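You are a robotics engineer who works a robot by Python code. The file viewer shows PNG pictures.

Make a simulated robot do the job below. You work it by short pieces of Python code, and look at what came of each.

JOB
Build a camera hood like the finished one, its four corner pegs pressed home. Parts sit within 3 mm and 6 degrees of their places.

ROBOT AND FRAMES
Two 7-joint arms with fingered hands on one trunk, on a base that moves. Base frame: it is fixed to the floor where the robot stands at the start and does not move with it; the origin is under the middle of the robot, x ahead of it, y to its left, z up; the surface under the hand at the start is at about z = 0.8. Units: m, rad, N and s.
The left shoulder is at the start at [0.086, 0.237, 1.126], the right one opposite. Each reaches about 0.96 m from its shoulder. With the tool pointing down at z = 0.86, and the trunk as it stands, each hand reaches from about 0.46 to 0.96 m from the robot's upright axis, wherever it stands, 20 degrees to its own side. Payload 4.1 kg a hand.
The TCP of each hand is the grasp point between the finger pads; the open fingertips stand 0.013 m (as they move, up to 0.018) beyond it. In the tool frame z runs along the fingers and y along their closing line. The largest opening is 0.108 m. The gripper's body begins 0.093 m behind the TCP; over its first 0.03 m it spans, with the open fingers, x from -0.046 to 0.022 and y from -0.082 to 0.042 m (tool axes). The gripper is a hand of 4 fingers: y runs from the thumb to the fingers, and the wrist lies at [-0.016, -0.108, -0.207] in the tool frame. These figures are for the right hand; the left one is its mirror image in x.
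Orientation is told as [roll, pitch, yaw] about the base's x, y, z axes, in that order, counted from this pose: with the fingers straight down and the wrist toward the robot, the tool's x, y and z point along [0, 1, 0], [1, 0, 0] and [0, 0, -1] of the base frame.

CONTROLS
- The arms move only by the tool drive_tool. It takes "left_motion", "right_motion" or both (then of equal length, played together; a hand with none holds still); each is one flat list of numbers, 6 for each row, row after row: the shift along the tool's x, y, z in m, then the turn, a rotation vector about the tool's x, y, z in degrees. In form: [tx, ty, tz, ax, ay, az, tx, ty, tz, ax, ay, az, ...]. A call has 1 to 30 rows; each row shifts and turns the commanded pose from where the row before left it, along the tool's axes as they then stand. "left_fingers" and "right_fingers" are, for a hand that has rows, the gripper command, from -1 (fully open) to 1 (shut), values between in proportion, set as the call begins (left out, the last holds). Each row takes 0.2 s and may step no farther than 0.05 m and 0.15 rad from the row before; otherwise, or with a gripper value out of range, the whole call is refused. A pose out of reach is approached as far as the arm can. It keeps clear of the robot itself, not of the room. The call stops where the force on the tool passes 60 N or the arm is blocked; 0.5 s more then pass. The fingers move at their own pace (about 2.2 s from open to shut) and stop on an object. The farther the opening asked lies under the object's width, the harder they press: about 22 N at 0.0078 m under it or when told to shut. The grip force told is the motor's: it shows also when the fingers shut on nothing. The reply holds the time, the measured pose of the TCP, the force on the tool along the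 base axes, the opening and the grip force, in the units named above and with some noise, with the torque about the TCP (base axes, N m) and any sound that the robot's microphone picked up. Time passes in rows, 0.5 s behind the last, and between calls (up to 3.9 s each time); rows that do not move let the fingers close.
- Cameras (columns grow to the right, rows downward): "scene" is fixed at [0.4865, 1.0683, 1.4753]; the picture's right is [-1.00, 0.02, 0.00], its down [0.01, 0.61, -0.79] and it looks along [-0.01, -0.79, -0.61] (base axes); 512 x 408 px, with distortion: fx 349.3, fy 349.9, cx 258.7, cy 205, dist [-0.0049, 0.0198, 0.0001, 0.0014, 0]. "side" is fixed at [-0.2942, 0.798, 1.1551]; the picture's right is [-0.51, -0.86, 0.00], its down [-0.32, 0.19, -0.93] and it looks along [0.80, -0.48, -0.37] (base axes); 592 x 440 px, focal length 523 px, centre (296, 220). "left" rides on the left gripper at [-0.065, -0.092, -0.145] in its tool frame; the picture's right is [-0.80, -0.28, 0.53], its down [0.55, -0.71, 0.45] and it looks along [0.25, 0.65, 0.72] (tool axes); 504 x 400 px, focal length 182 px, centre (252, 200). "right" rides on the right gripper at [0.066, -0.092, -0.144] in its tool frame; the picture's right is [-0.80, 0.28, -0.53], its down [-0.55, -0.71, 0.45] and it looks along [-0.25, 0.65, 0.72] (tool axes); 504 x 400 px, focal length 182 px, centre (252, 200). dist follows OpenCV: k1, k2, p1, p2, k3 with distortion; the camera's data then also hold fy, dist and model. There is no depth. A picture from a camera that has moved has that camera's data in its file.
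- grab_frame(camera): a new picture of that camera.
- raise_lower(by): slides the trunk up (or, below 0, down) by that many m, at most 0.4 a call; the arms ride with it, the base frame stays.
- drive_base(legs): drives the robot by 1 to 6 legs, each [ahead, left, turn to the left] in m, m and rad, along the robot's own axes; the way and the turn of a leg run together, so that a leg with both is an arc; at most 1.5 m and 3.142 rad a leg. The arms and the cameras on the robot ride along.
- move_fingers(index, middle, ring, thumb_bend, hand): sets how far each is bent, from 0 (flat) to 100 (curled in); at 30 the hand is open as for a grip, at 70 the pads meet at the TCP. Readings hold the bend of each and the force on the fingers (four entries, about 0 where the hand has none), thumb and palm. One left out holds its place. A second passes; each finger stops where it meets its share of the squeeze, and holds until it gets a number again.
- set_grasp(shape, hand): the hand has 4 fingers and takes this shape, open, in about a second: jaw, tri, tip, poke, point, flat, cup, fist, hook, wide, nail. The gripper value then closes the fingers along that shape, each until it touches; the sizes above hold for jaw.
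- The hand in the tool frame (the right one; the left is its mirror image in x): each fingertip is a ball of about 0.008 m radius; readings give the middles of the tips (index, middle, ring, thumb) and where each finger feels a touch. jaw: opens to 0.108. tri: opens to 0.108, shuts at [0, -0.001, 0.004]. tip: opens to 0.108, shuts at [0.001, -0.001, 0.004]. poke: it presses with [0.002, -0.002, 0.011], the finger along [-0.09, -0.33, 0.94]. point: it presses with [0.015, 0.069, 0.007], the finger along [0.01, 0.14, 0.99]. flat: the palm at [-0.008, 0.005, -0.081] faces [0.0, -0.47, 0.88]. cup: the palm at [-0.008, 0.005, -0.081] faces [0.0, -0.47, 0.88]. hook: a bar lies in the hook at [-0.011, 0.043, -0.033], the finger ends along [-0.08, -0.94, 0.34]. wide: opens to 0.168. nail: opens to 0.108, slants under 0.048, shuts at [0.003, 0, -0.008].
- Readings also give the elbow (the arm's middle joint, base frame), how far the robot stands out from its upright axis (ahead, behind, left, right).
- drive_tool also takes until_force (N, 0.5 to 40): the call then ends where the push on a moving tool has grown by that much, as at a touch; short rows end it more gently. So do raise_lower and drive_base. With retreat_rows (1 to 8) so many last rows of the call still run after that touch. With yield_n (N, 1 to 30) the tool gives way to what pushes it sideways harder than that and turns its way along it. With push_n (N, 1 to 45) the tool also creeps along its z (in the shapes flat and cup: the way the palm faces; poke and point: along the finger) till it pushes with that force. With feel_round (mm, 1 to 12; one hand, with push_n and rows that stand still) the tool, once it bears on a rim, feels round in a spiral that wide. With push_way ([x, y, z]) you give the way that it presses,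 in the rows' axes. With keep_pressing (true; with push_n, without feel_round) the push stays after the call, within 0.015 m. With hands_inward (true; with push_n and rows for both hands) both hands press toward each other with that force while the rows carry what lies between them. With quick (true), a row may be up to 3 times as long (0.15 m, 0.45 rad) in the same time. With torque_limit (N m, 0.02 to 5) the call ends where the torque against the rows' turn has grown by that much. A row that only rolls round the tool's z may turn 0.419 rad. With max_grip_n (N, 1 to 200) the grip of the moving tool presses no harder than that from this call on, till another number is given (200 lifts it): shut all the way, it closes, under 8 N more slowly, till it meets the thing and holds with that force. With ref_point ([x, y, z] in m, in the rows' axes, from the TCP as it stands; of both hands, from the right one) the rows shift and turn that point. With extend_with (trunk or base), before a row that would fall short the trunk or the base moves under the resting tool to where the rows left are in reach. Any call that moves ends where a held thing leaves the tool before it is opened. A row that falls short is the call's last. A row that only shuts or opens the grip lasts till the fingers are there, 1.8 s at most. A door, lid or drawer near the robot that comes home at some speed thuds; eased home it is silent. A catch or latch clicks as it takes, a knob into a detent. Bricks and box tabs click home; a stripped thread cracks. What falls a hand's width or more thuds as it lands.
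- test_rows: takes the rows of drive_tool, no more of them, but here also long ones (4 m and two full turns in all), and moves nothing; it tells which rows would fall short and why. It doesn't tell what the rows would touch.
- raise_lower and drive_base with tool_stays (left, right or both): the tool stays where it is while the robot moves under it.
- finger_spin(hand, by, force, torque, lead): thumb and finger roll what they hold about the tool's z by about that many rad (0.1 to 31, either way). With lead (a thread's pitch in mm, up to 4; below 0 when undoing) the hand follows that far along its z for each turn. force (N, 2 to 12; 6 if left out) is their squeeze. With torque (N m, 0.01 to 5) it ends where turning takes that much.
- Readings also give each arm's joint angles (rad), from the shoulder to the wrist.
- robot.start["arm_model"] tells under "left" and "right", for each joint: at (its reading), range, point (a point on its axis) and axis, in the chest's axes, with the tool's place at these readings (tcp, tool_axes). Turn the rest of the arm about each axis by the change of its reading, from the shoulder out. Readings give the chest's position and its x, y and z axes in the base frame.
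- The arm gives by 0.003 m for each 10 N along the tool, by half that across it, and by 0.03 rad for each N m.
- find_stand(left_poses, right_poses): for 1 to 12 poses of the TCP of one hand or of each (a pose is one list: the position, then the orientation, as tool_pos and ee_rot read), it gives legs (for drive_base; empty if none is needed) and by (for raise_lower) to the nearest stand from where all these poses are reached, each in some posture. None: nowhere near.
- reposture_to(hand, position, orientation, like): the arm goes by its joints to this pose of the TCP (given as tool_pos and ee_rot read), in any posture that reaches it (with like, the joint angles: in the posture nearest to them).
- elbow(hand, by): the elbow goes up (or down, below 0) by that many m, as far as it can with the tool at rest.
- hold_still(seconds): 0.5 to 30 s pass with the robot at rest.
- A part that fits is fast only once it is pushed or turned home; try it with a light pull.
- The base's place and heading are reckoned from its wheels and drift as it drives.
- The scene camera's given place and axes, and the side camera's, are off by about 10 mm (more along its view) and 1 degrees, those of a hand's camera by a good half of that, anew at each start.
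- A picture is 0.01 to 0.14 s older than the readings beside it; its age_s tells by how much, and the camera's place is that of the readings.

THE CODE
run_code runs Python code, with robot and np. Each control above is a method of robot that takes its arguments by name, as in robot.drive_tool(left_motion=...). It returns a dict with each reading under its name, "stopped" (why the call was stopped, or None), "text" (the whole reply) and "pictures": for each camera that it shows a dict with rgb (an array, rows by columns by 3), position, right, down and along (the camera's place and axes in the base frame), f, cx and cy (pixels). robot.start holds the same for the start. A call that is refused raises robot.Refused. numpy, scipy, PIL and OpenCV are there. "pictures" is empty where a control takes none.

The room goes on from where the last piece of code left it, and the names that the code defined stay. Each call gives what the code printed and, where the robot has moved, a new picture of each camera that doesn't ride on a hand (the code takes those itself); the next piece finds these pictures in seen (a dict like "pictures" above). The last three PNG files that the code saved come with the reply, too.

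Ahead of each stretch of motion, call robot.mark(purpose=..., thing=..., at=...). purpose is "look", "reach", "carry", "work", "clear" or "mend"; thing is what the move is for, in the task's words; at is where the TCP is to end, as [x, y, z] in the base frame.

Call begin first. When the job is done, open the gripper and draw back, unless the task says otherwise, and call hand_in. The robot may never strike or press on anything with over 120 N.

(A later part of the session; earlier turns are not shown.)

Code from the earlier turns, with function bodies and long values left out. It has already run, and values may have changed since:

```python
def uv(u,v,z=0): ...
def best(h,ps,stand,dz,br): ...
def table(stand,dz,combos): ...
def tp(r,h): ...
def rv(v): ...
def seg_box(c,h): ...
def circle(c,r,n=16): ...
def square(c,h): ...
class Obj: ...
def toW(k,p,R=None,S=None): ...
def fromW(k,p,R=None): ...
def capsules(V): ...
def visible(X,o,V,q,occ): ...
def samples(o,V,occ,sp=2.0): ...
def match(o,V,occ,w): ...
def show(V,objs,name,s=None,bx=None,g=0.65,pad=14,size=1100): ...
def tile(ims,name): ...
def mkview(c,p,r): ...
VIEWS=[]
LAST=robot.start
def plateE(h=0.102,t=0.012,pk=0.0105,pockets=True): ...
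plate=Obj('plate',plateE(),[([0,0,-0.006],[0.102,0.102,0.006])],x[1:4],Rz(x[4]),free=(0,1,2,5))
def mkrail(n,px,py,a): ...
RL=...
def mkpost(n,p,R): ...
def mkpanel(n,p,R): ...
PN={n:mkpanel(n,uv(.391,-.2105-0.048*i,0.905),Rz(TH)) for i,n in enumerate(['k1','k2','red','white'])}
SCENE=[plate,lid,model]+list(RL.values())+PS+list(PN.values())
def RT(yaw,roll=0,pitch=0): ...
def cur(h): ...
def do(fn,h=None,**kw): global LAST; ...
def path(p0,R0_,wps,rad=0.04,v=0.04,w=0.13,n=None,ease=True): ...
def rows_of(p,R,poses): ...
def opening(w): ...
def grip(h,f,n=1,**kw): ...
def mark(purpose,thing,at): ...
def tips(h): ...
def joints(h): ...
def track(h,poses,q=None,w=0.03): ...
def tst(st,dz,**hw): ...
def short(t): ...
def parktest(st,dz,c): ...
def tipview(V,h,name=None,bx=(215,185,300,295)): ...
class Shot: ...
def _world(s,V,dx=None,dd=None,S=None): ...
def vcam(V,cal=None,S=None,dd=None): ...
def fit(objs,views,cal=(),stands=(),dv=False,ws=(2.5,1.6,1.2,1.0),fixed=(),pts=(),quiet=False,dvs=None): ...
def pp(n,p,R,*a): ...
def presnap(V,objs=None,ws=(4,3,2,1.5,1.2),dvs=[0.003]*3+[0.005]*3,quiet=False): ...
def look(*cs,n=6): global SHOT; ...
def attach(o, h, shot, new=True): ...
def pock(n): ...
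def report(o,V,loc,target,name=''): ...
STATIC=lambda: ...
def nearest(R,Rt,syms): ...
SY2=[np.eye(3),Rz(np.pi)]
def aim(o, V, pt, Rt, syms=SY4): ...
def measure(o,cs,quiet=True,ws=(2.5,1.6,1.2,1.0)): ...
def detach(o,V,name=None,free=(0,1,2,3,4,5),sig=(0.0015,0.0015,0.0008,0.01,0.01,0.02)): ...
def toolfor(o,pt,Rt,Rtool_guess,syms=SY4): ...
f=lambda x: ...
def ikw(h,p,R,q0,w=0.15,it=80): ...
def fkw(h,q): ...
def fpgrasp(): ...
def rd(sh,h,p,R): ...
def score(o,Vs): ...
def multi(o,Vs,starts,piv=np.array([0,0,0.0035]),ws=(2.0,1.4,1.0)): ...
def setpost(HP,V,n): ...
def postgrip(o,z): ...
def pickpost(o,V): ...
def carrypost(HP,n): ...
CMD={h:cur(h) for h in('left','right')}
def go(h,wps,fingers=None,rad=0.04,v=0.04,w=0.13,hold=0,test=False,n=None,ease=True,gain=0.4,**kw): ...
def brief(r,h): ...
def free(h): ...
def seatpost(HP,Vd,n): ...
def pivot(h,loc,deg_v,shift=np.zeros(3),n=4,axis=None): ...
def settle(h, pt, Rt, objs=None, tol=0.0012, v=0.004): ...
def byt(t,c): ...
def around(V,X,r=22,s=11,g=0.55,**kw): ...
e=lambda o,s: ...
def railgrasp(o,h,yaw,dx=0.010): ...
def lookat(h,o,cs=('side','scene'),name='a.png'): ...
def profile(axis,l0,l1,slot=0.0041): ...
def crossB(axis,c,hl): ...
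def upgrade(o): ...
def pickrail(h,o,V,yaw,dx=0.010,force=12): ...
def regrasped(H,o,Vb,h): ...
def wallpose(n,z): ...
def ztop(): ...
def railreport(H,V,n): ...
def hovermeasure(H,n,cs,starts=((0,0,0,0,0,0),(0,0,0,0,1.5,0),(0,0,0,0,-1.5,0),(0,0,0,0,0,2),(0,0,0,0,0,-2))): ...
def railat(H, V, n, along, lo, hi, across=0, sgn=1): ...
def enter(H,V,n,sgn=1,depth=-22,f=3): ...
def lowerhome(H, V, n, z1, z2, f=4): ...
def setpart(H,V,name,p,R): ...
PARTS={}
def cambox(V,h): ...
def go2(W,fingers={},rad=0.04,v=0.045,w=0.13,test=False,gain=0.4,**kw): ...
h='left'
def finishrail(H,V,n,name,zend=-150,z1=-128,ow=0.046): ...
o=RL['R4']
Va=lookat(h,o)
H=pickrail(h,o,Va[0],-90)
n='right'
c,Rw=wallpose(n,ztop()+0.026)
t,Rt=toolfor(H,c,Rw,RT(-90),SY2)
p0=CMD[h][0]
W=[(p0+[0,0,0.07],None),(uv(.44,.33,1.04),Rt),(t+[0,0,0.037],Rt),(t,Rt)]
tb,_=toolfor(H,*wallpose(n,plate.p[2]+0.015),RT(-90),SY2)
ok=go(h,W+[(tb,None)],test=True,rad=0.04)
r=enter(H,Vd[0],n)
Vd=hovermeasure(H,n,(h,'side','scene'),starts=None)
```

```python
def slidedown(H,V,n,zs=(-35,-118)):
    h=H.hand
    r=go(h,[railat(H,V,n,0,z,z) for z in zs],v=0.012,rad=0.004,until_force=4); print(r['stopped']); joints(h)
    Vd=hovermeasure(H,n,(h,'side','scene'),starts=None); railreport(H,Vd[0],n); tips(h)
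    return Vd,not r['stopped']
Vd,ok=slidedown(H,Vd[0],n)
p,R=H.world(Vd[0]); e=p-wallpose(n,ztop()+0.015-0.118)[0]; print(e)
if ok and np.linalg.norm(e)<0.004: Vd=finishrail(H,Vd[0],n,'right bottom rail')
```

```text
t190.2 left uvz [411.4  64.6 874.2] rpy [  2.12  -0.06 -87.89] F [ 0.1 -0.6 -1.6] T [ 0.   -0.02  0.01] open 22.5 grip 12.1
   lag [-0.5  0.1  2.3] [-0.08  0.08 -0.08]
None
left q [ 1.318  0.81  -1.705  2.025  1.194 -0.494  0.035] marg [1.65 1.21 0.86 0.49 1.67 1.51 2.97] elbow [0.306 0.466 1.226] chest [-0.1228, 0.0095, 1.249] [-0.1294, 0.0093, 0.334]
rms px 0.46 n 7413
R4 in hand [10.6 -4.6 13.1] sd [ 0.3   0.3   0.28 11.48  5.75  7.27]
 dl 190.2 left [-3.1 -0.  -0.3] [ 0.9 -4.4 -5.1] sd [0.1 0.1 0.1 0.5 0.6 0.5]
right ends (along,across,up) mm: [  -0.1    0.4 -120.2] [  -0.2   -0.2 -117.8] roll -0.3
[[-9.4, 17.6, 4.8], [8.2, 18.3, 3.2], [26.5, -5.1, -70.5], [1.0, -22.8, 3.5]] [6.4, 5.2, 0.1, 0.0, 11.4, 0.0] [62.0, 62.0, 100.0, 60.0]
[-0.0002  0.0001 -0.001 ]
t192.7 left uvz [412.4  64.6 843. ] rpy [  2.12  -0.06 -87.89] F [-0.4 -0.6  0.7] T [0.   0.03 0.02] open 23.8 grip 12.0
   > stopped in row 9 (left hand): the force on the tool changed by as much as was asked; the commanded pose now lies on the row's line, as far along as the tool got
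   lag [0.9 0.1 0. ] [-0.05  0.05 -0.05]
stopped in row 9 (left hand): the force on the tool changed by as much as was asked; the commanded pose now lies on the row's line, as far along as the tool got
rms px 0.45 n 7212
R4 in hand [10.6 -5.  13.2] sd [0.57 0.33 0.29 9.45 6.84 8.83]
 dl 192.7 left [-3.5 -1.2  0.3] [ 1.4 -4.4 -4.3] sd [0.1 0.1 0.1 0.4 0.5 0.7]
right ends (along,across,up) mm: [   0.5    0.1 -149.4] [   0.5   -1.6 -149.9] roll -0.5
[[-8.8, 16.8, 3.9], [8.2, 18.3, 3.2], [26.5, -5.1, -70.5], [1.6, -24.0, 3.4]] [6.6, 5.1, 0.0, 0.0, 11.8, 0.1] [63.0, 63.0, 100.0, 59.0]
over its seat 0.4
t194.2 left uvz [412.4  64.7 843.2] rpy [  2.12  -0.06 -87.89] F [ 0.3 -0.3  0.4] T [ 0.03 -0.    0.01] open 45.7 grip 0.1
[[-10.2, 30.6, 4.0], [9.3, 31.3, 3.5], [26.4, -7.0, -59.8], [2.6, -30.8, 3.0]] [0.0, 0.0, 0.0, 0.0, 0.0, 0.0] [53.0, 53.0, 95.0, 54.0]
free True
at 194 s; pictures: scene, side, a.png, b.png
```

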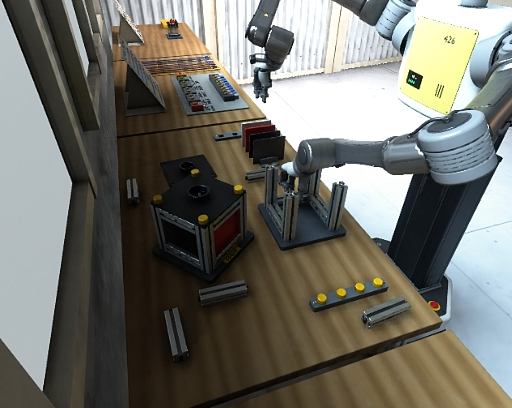

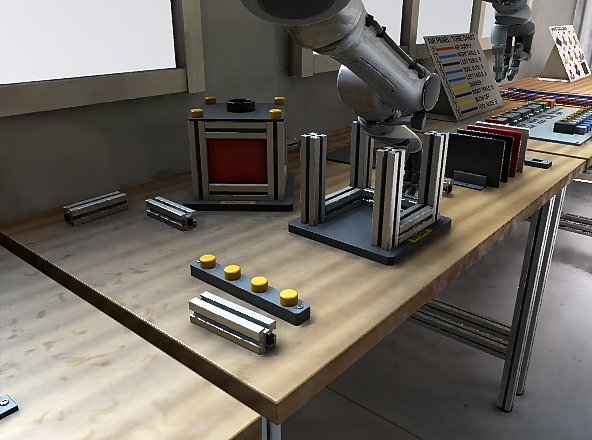

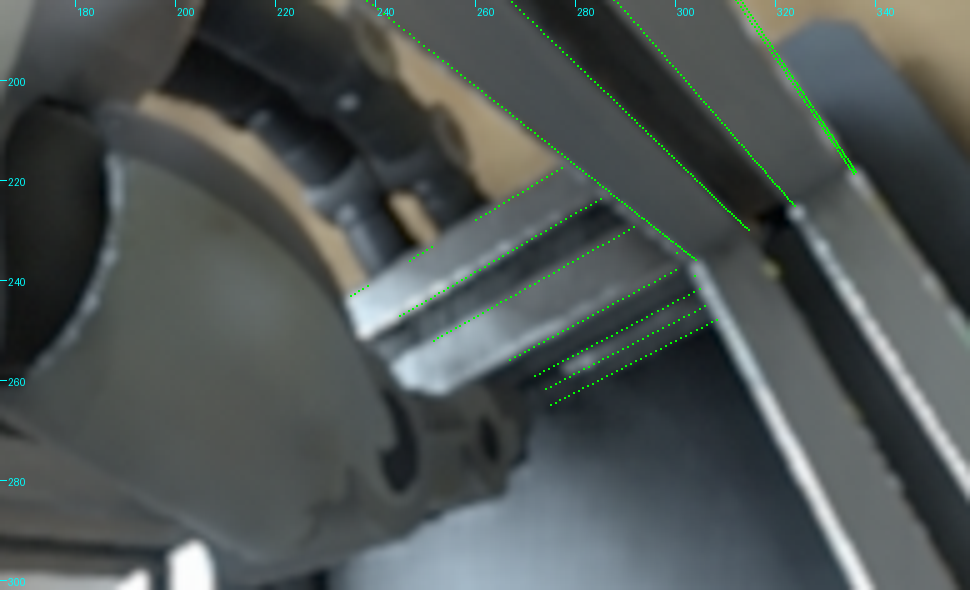

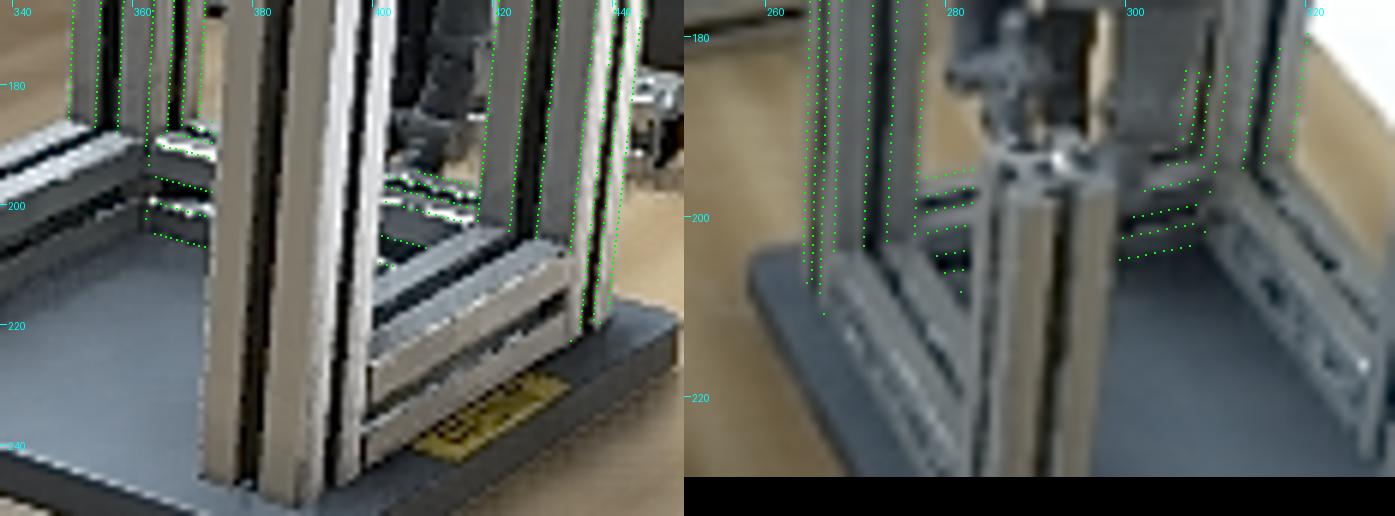

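```python
PARTS['Rright_b']=setpart(H,Vd[0],'Rright_b',*wallpose(n,plate.p[2]+0.015))
o=RL['R5']; tg,Rg=railgrasp(o,h,-90); p0=CMD[h][0]
W=[(p0+[0,0,0.185],None),(uv(.39,.33,1.03),Rg),(tg+[0,0,0.10],Rg),(tg+[0,0,0.028],Rg)]
ok=go(h,W+[(tg,None)],test=True,rad=0.03); print(ok)
if ok:
    mark('reach','left bottom rail',tg)
    r=go(h,W,v=0.04,rad=0.03); print(r['stopped']); joints(h)
    Va=lookat(h,o); VpegB=Va
    show(Va[0],SCENE,'b.png',s=3,bx=(100,0,504,400))
```

```text
True
t199.2 left uvz [359.7 504.9 856.1] rpy [  0.29   0.   -86.17] F [-0.1 -0.8  0. ] T [ 0.03 -0.02 -0.01] open 45.5 grip 0.1
   lag [-1.6  0.8  1.4] [ 0.02 -0.29 -0.32]
None
left q [ 1.04   1.52  -1.541  1.74   2.393 -0.833 -1.592] marg [1.93 1.05 1.02 0.77 0.47 1.17 1.41] elbow [0.104 0.641 1.279] chest [-0.1235, 0.0105, 1.2456] [-0.1294, 0.0093, 0.334]
rms px 0.45 n 6655
R5      uvz [371.2 504.3 814.2] rpy [0.   0.   4.19] sd [0.28 0.16 0.23 2.91]
 dl 199.2 left [-2.1 -1.2 -0.4] [ 2.4 -0.3 -3.9] sd [0.3 0.2 0.4 0.8 1.  0.6]
at 199 s; pictures: scene, side, a.png, b.png
```

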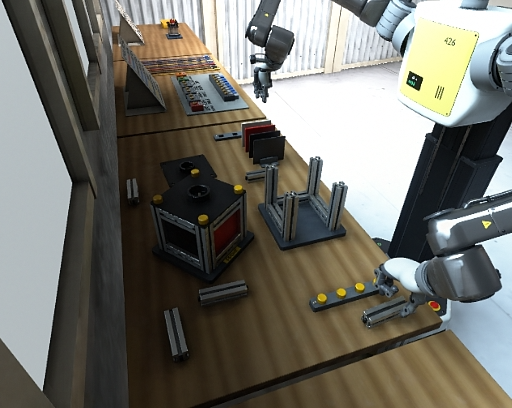

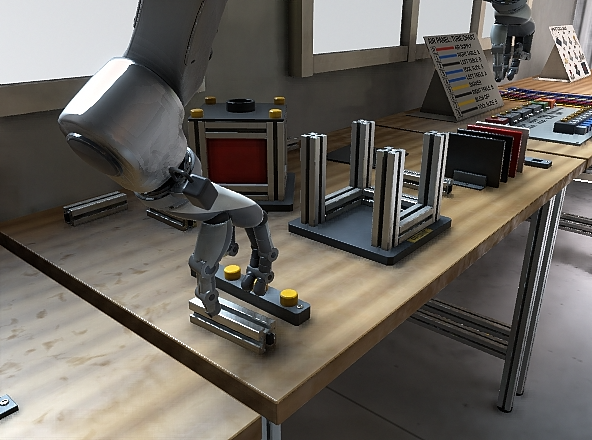

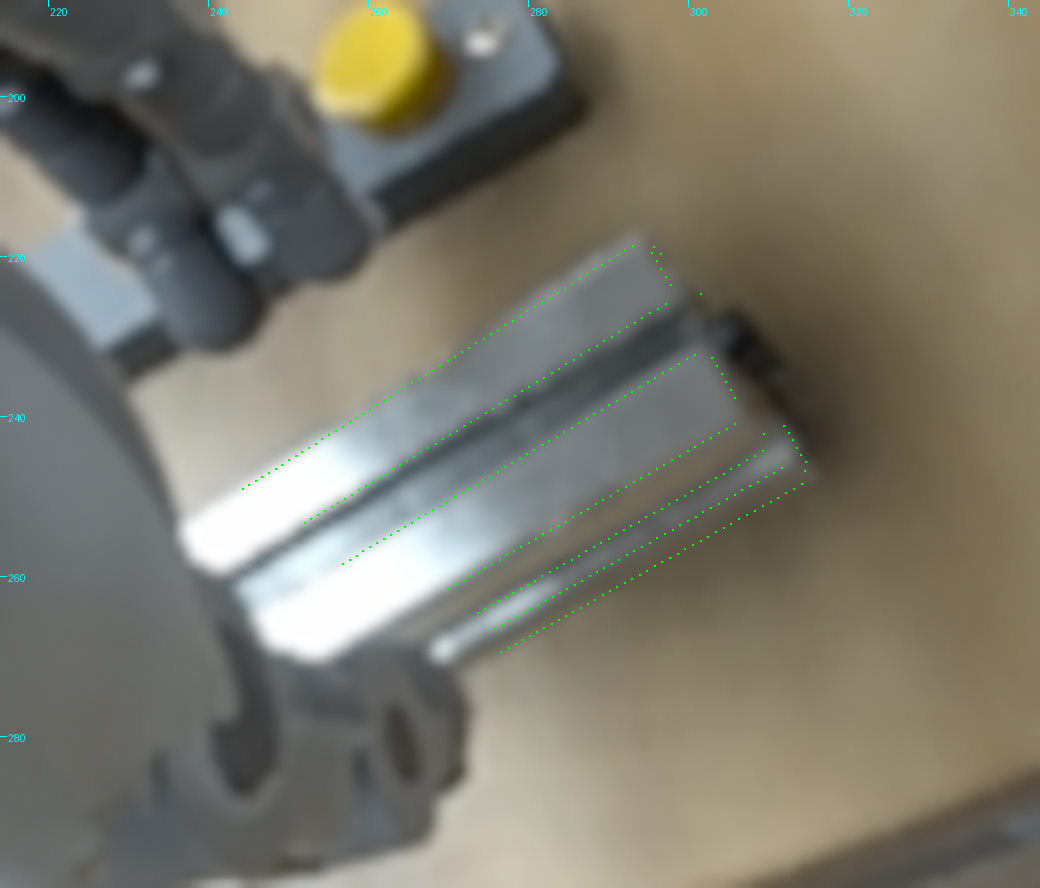

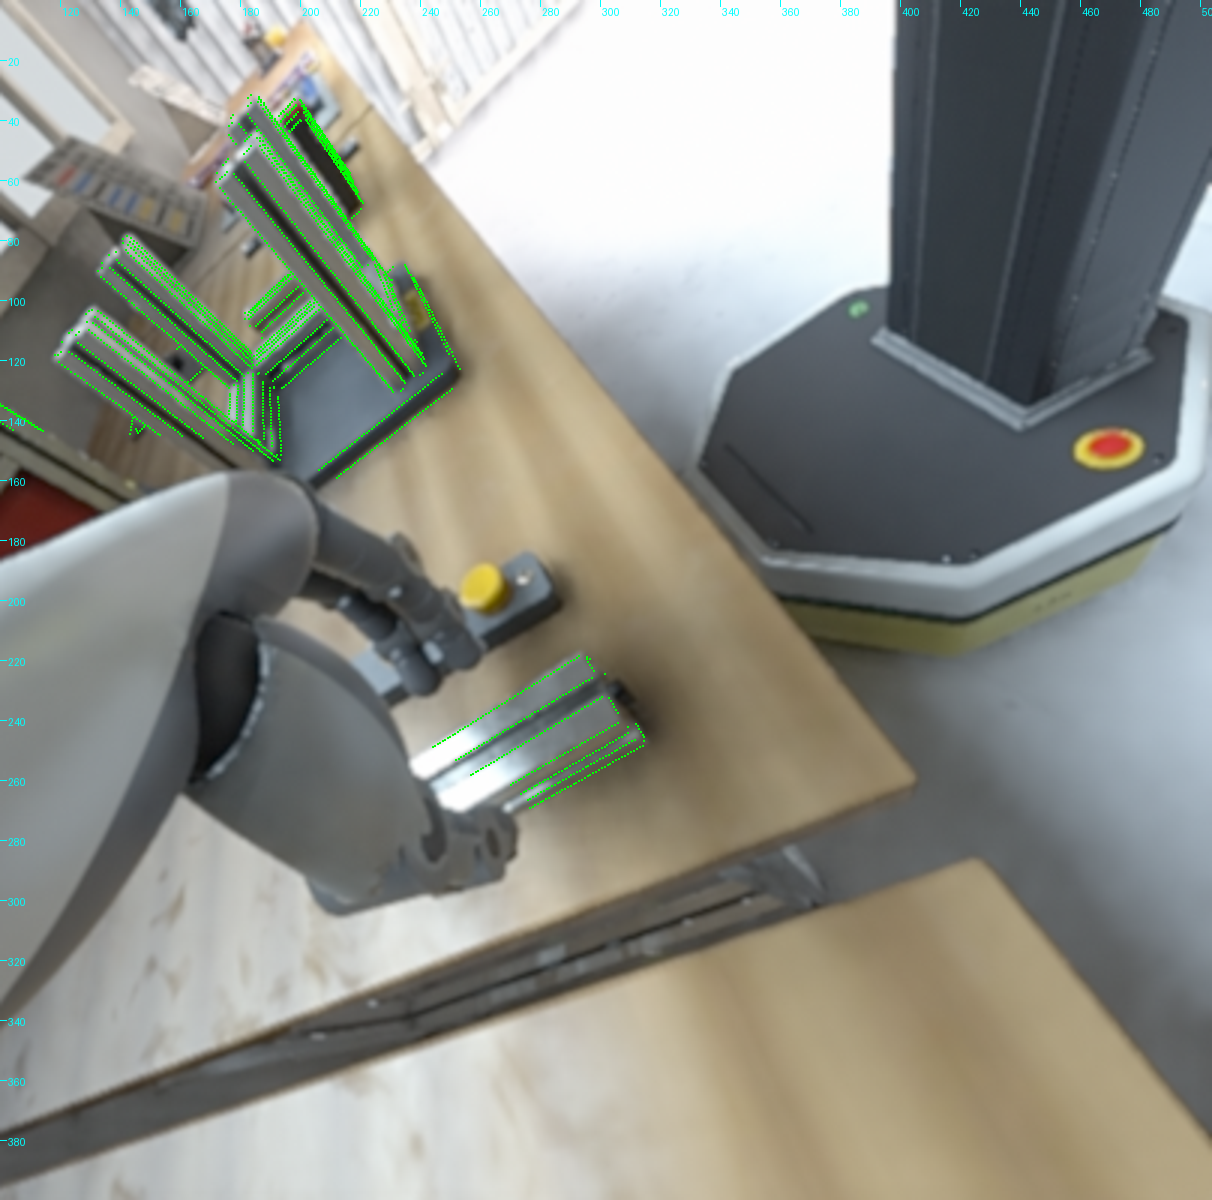

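```python
def goodgrip(h,lo=0.021,hi=0.028):
    T=LAST[h+'_touch']; return bool(T[0] and T[1] and T[3]) and lo<LAST[h+'_opening']<hi
H=pickrail(h,o,Va[0],-90)
regrasped(H,o,[VIEWS[-1]],h); show(VIEWS[-1],[H],'c.png',pad=25)
n='left'
c,Rw=wallpose(n,ztop()+0.026); t,Rt=toolfor(H,c,Rw,RT(-90),SY2)
p0=CMD[h][0]
W=[(p0+[0,0,0.07],None),(uv(.40,.36,1.035),Rt),(t+[0,0,0.035],Rt),(t,Rt)]
tb,_=toolfor(H,*wallpose(n,plate.p[2]+0.015),RT(-90),SY2); ok=go(h,W+[(tb,None)],test=True,rad=0.04); print(ok,goodgrip(h))
if ok and goodgrip(h):
    mark('carry','left bottom rail',tb)
    go(h,W,v=0.04,rad=0.04); joints(h)
    Vd=hovermeasure(H,n,(h,'side','scene')); railreport(H,Vd[0],n)
```

```text
t200.5 left uvz [363.9 505.2 828.1] rpy [  0.06  -0.23 -85.77] F [ 0.9 -0.1  1. ] T [ 0.04 -0.04  0.01] open 45.5 grip 0.1
   lag [ 0.6 -0.1  1. ] [-0.09 -0.09 -0.19]
true err [ 0.9 -0.5 -0. ]
t201.8 left uvz [364.4 505.2 827.8] rpy [  0.06  -0.11 -85.77] F [-0.5  0.6 -0.1] T [0.   0.   0.02] open 26.7 grip 11.6
[[-9.8, 20.7, 4.1], [9.6, 20.9, 4.4], [27.6, -6.7, -62.2], [1.8, -21.3, 3.1]] [3.9, 3.7, 0.0, 0.0, 7.8, 0.1] [60.0, 60.0, 96.0, 60.0]
[[-0.0106, 0.0137, 0.0043], [0.011, 0.0155, 0.004], None, [0.0013, -0.0148, 0.0029]]
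rms px 0.69 n 138
R5 in hand [10.3 -1.1 12.8] sd [ 0.25  0.57  0.86 12.13 12.77 10.75]
scores [np.float64(31.1), np.float64(39.0), np.float64(39.7), np.float64(19.5), np.float64(14.3), np.float64(34.6), np.float64(18.6), np.float64(20.4), np.float64(19.2)]
in hand [10.2 -3.  11.6] turned [ 0.19 -0.43 -0.43]
True True
t205.9 left uvz [ 409.3  208.2 1002.7] rpy [  0.29  -0.23 -89.78] F [ 0.8  0.6 -0.8] T [-0.03  0.01  0.  ] open 26.2 grip 12.6
   lag [ 1.3  1.1 -0.1] [0.06 0.2  0.35]
left q [ 1.492  1.236 -1.567  2.164  1.948 -0.677 -0.579] marg [1.48 1.33 1.   0.35 0.91 1.33 2.42] elbow [0.22  0.571 1.333] chest [-0.1232, 0.0097, 1.2452] [-0.1294, 0.0093, 0.334]
scores [np.float64(131.8), np.float64(127.9), np.float64(133.4), np.float64(131.0), np.float64(131.6)]
in hand [10.1 -2.6 12.9] turned [-0.23 -0.92  0.26]
rms px 0.45 n 6813
R5 in hand [10.  -2.7 12.4] sd [ 0.17  0.24  0.32 10.82  3.87  4.97]
 dl 205.9 left [-4.4 -0.9  1.8] [ 1.3  0.  -1.9] sd [0.1 0.1 0.3 0.6 0.9 0.5]
left ends (along,across,up) mm: [-3.2  0.2 12.9] [-3.3 -0.1 10.9] roll -0.1
at 206 s; pictures: scene, side, c.png, a.png, b.png
```

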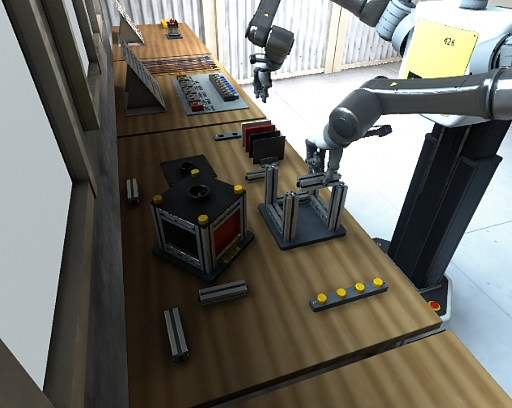

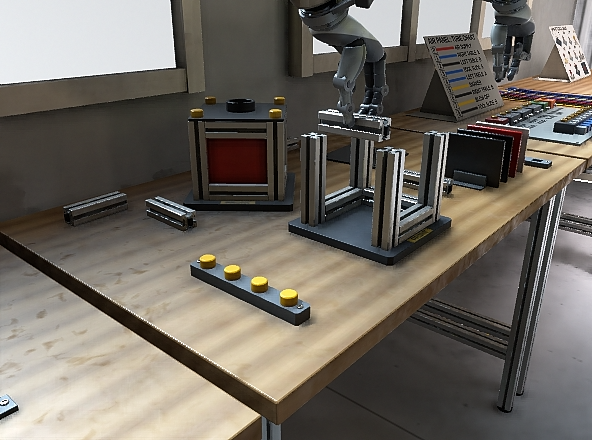

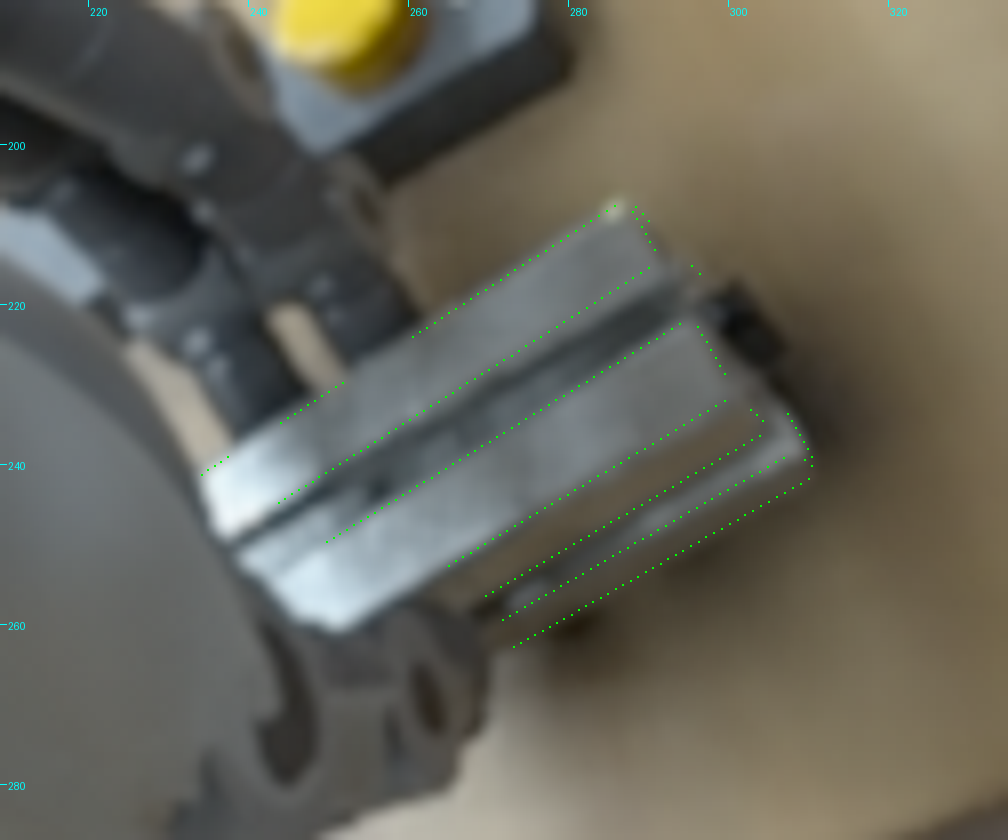

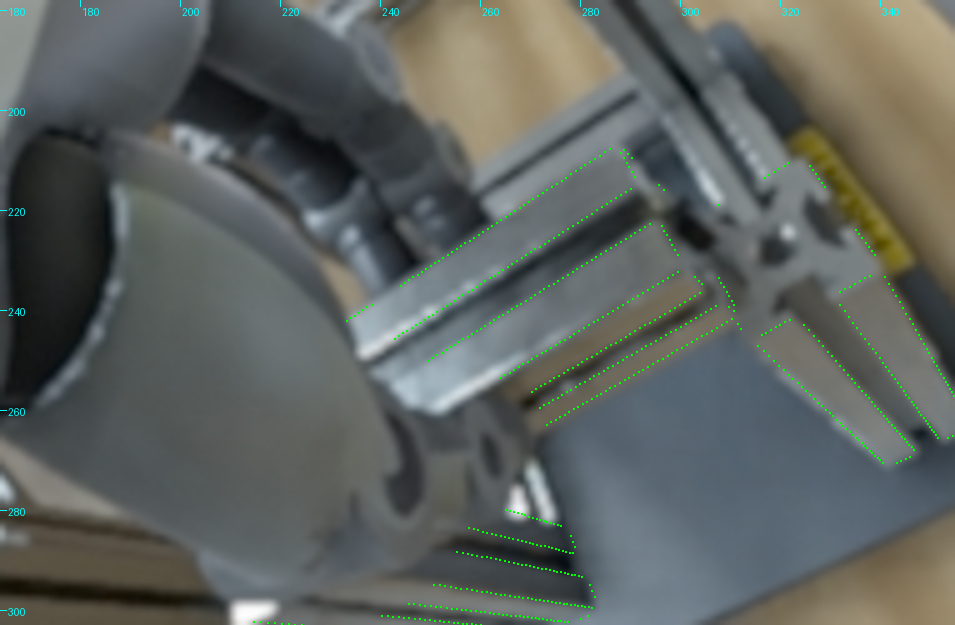

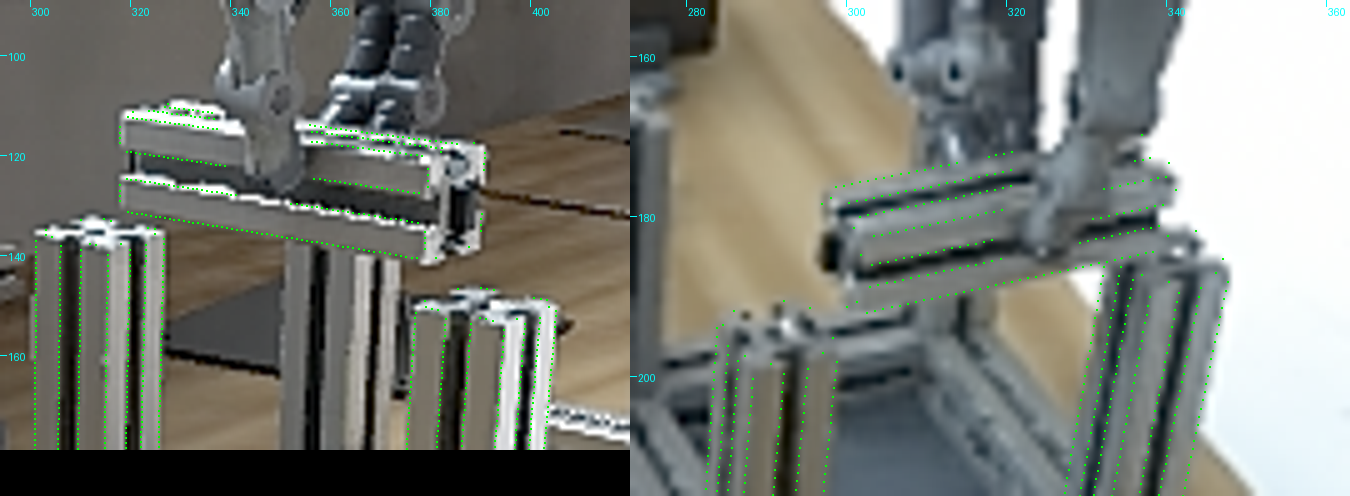

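```python
def at(H,V,n,z):
    p,R=H.world(V); return np.linalg.norm(p-wallpose(n,ztop()+0.015+z/1000)[0])
r=enter(H,Vd[0],n); print(r['stopped'])
Vd=hovermeasure(H,n,(h,'side','scene'),starts=None); railreport(H,Vd[0],n); tips(h)
if not r['stopped'] and at(H,Vd[0],n,-22)<0.0035:
    Vd,ok=slidedown(H,Vd[0],n)
    if ok and at(H,Vd[0],n,-118)<0.004: Vd=finishrail(H,Vd[0],n,'left bottom rail')
```

```text
t209.8 left uvz [413.8 209.4 969.1] rpy [  1.49   0.11 -89.9 ] F [-0.9  0.3 -0.9] T [-0.02  0.04  0.02] open 25.6 grip 11.4
   lag [1.5 1.3 0.5] [ 0.22 -0.18 -0.29]
None
rms px 0.47 n 6611
R5 in hand [ 9.9 -3.  12.5] sd [ 0.18  0.28  0.33 11.49  4.28  6.12]
 dl 209.8 left [-3.7 -0.8  0.4] [-1.   0.1 -0.4] sd [0.1 0.1 0.2 0.6 0.9 0.5]
left ends (along,across,up) mm: [  2.    2.1 -22.7] [  2.    1.3 -23.2] roll -0.2
[[-9.4, 20.6, 4.3], [8.8, 20.0, 4.0], [27.4, -5.4, -71.2], [1.8, -21.3, 3.1]] [5.0, 5.0, 0.0, 0.0, 10.1, 0.1] [61.0, 61.0, 100.0, 60.0]
t214.2 left uvz [411.4 205.3 873.7] rpy [  1.89   0.11 -89.55] F [ 0.2  0.3 -1.3] T [-0.01  0.    0.02] open 25.3 grip 12.2
   lag [-0.4 -2.3 -0.3] [-0.23 -0.16 -0.04]
None
left q [ 1.316  1.101 -1.717  2.072  1.655 -0.476 -0.539] marg [1.65 1.46 0.85 0.44 1.21 1.53 2.46] elbow [0.245 0.552 1.263] chest [-0.1234, 0.0088, 1.2466] [-0.1294, 0.0093, 0.334]
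rms px 0.44 n 6141
R5 in hand [10.2 -2.9 13. ] sd [ 0.31  0.26  0.25 10.92  5.54  6.16]
 dl 214.2 left [-3.3  0.9  0.9] [ 2.6 -0.8  0.2] sd [0.1 0.1 0.1 0.4 0.7 0.6]
left ends (along,across,up) mm: [   0.5   -0.5 -118.5] [   0.5   -1.  -118.1] roll 0.4
[[-9.4, 20.6, 4.3], [8.8, 20.0, 4.0], [27.4, -5.4, -71.2], [1.8, -21.3, 3.1]] [5.2, 4.9, 0.0, 0.0, 10.8, 0.0] [61.0, 61.0, 100.0, 61.0]
t216.5 left uvz [410.7 205.8 842.5] rpy [  1.83   0.17 -89.5 ] F [0.2 0.8 0.3] T [-0.02  0.02  0.04] open 25.2 grip 11.6
   > stopped in row 9 (left hand): the force on the tool changed by as much as was asked; the commanded pose now lies on the row's line, as far along as the tool got
   lag [-0.3 -0.2  0. ] [-0.08 -0.04  0.04]
stopped in row 9 (left hand): the force on the tool changed by as much as was asked; the commanded pose now lies on the row's line, as far along as the tool got
rms px 0.42 n 5713
R5 in hand [10.7 -3.4 13.2] sd [0.28 0.24 0.25 9.32 5.46 5.93]
 dl 216.5 left [-3.9  0.   1.2] [ 1.3 -3.8  0.9] sd [0.1 0.1 0.1 0.4 0.6 0.5]
left ends (along,across,up) mm: [  -0.4   -0.3 -149.3] [  -0.4   -0.8 -149.4] roll -0.1
[[-9.6, 19.1, 3.7], [8.8, 20.0, 4.0], [27.4, -5.4, -71.2], [0.5, -21.3, 3.1]] [5.2, 4.7, 0.0, 0.0, 11.1, 0.0] [61.0, 61.0, 100.0, 61.0]
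over its seat 0.7
t218.1 left uvz [410.1 207.2 842.8] rpy [  1.78   0.29 -89.38] F [0.2 0.5 0.4] T [ 0.01 -0.04 -0.01] open 44.4 grip 0.0
[[-10.1, 29.9, 4.0], [8.7, 31.1, 4.8], [26.8, -8.2, -59.7], [3.4, -30.8, 3.0]] [0.0, 0.1, 0.0, 0.0, 0.1, 0.0] [53.0, 53.0, 95.0, 54.0]
free True
at 218 s; pictures: scene, side, a.png, b.png
```

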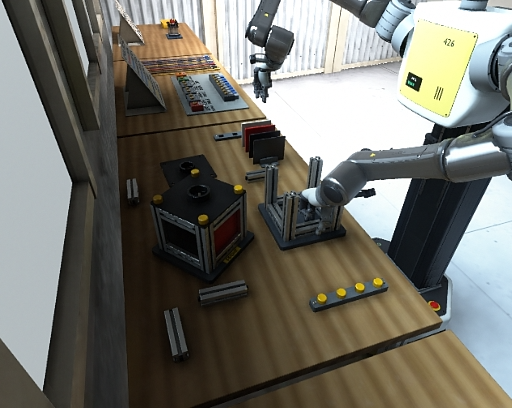

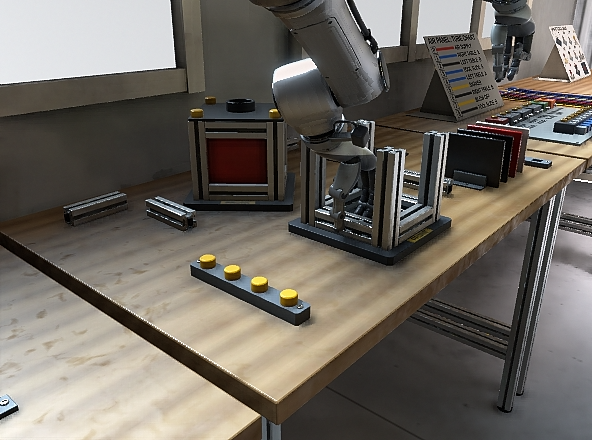

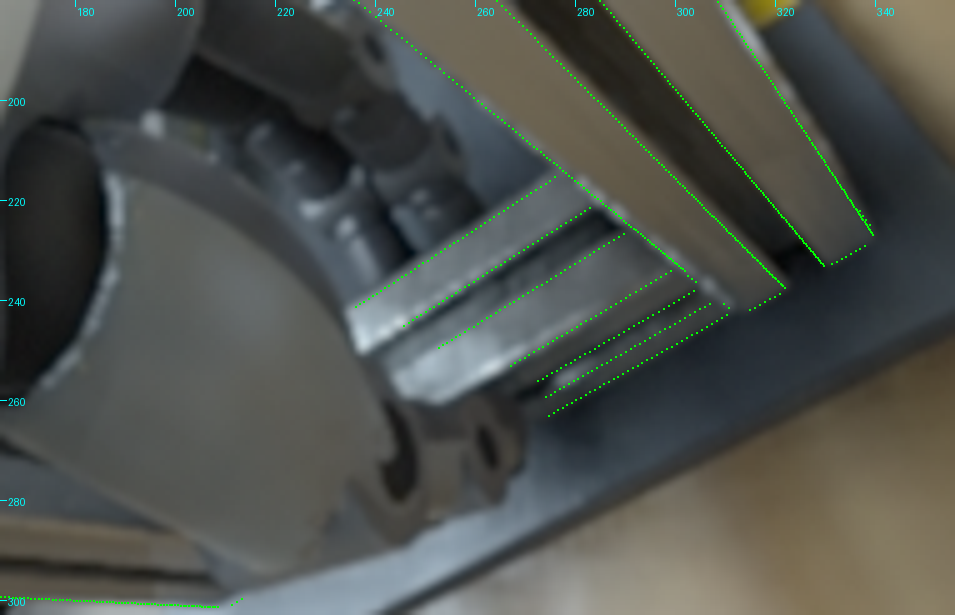

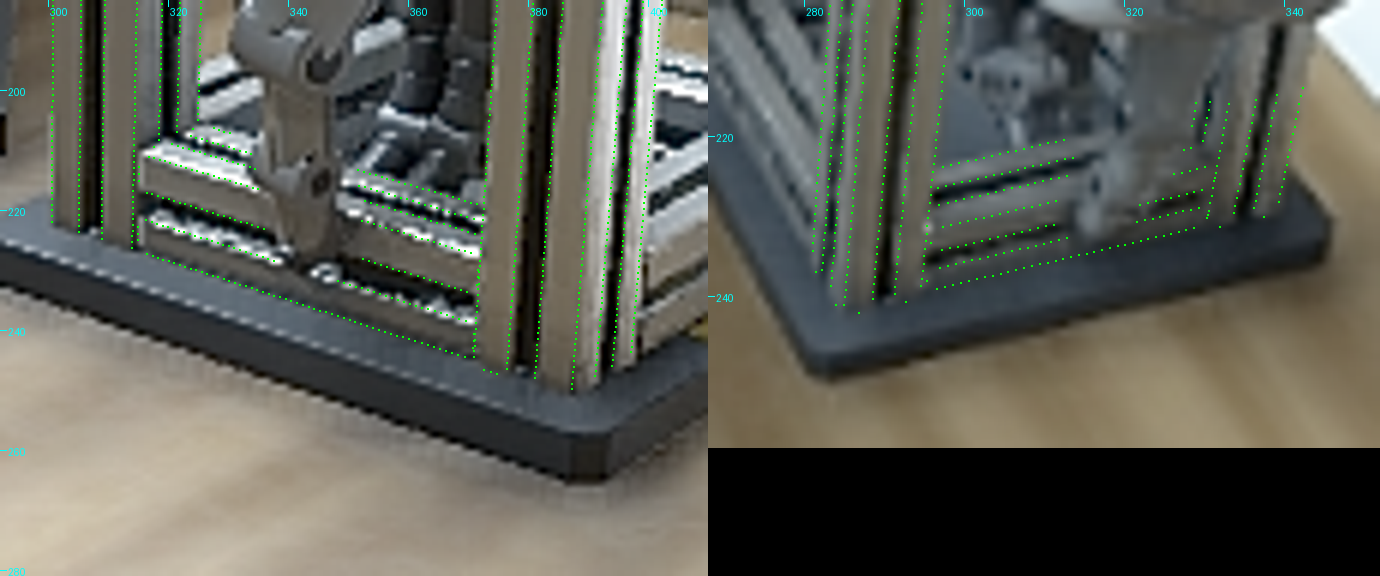

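```python
PARTS['Rleft_b']=setpart(H,Vd[0],'Rleft_b',*wallpose(n,plate.p[2]+0.015))
Vp=look('right','side','scene'); presnap(Vp[0])
P4=list(PN.values())
show(Vp[0],P4,'a.png',pad=25,size=1300)
tile([show(Vp[1],P4,None,pad=10,size=800),show(Vp[2],P4,None,pad=10,size=800)],'b.png')
print(PN['red'].E[:20]); print(PN['red'].E.shape)
```

```text
rms px 0.44 n 608
 dl 218.1 right [-2.   1.5 -0.4] [-4.6 -0.5 -5.8] sd [0.3 0.3 0.4 1.7 1.6 1.1]
[[[-0.061 -0.003 -0.1  ]
  [ 0.061 -0.003 -0.1  ]]

 [[ 0.061 -0.003 -0.1  ]
  [ 0.061  0.003 -0.1  ]]

 [[ 0.061  0.003 -0.1  ]
  [-0.061  0.003 -0.1  ]]

 [[-0.061  0.003 -0.1  ]
  [-0.061 -0.003 -0.1  ]]

 [[-0.061 -0.003  0.   ]
  [ 0.061 -0.003  0.   ]]

 [[ 0.061 -0.003  0.   ]
  [ 0.061  0.003  0.   ]]

 [[ 0.061  0.003  0.   ]
  [-0.061  0.003  0.   ]]

 [[-0.061  0.003  0.   ]
  [-0.061 -0.003  0.   ]]

 [[-0.061 -0.003 -0.1  ]
  [-0.061 -0.003  0.   ]]

 [[-0.061  0.003 -0.1  ]
  [-0.061  0.003  0.   ]]

 [[ 0.061 -0.003 -0.1  ]
  [ 0.061 -0.003  0.   ]]

 [[ 0.061  0.003 -0.1  ]
  [ 0.061  0.003  0.   ]]]
(12, 2, 3)
at 218 s; pictures: a.png, b.png
```

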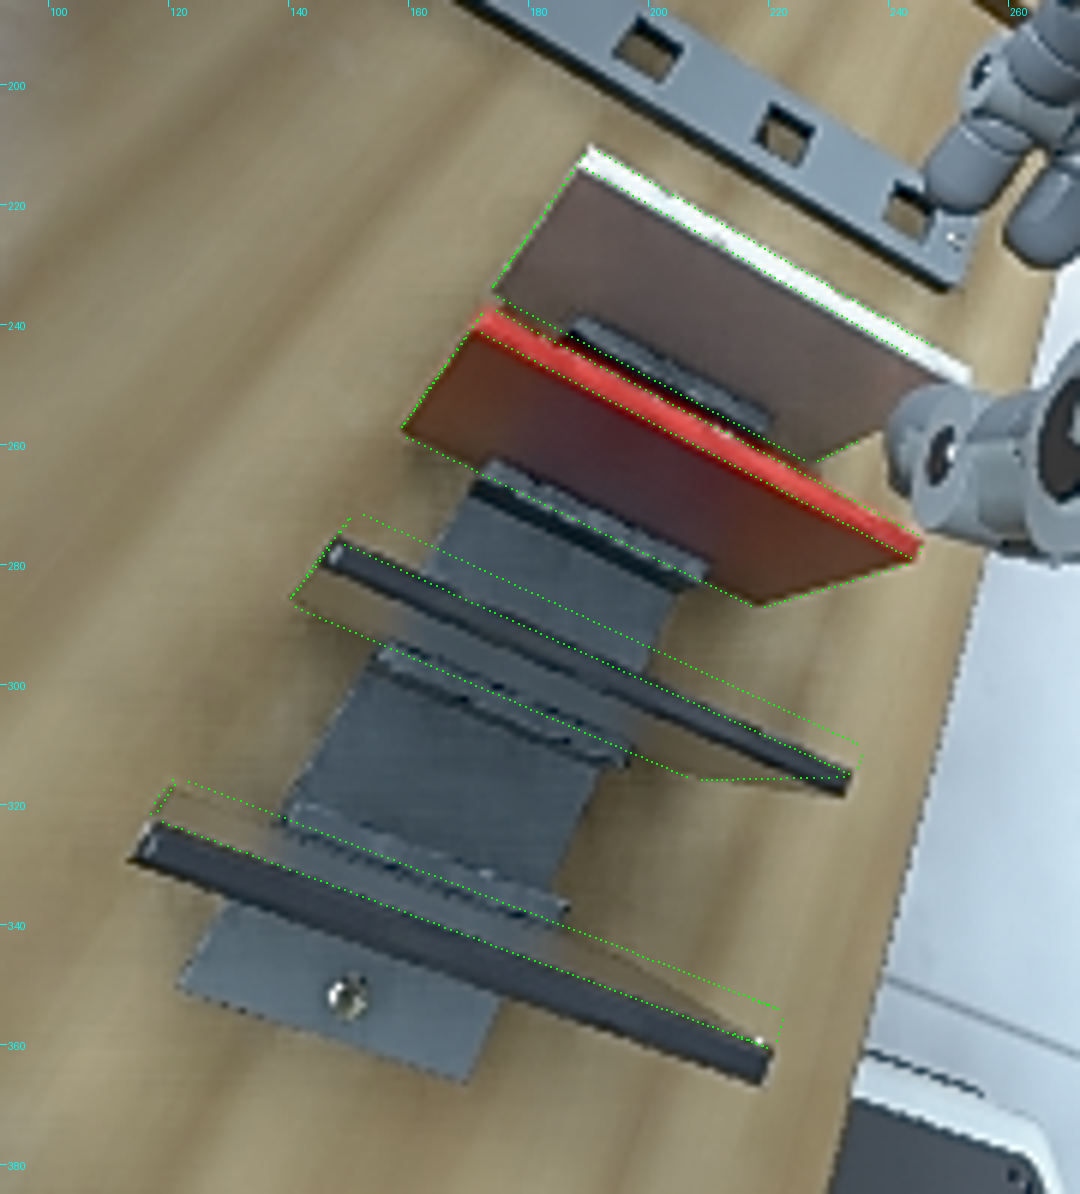

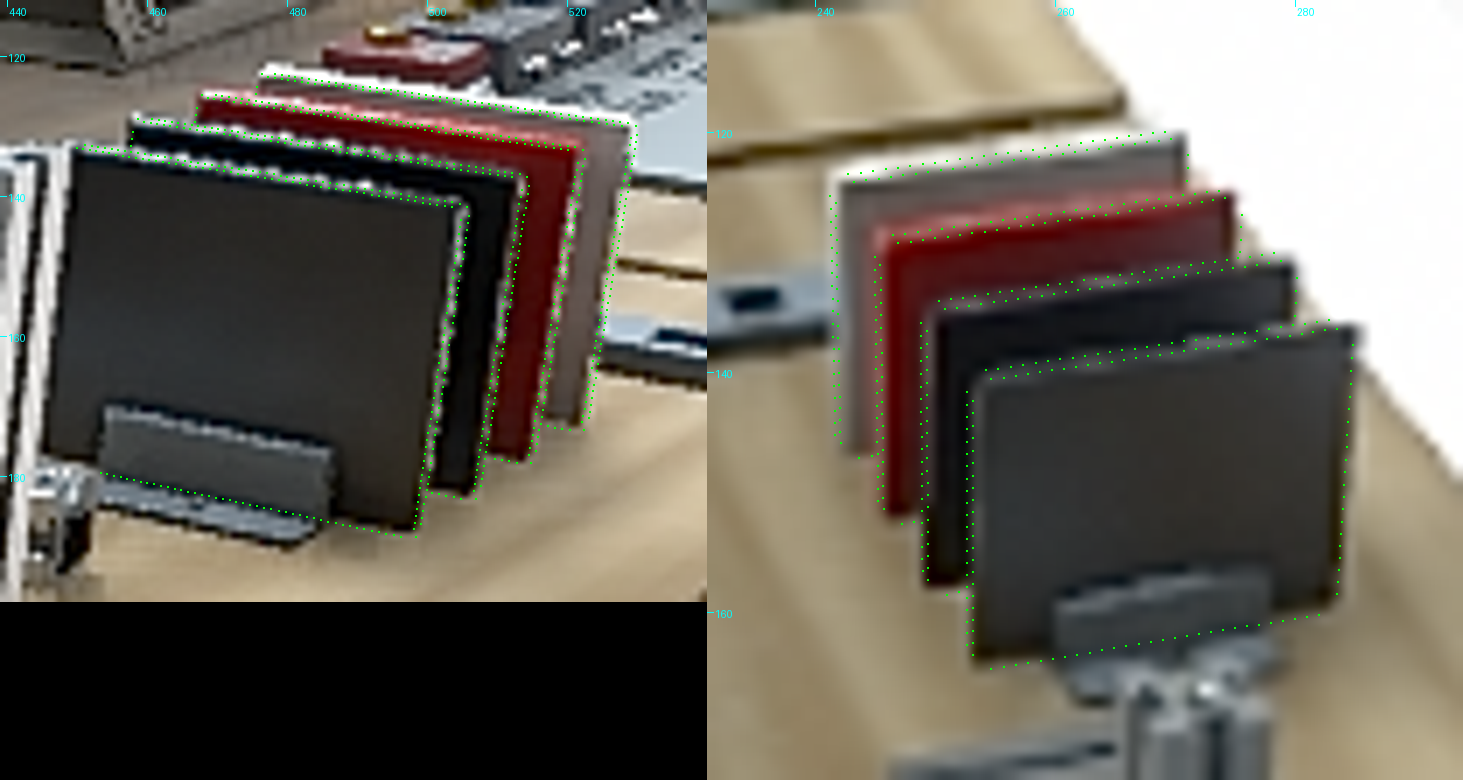

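```python
PN['k1'].p=PN['k1'].p+uv(0,0.006,0); PN['k2'].p=PN['k2'].p+uv(0,0.005,0)
for o in P4: o.free=[0,1,2,3,4,5]; o.sig=(0.003,0.003,0.001,0.03,0.03,0.02); o.prior=None
fit(P4,Vp,dv=True,fixed=[x for x in SCENE if x not in P4 and not x.hand],ws=(2,1.4,1))
show(Vp[0],P4,'a.png',pad=25,size=1300)
tile([show(Vp[1],P4,None,pad=10,size=800),show(Vp[2],P4,None,pad=10,size=800)],'b.png')
show(Vp[0],SCENE,'c.png',s=2,bx=(0,0,504,400))
```

```text
rms px 0.38 n 5378
k1      uvz [ 393.7 -208.   903.5] rpy [0.85 0.08 0.35] sd [0.27 0.25 0.26 2.81 4.19 2.38]
k2      uvz [ 394.7 -256.2  903.4] rpy [-0.59  0.26  0.36] sd [0.29 0.29 0.33 4.66 5.41 4.18]
red     uvz [ 395.  -309.5  903.3] rpy [0.75 0.39 0.41] sd [0.32 0.34 0.32 5.15 4.87 5.19]
white   uvz [ 394.6 -358.   902.8] rpy [-0.47  0.25  0.29] sd [0.38 0.43 0.36 5.67 5.13 6.66]
 dl 218.1 right [-1.6 -0.3  0. ] [ 0.2  1.1 -1.3] sd [0.3 0.3 0.4 1.4 1.2 1.1]
at 218 s; pictures: a.png, b.png, c.png
```

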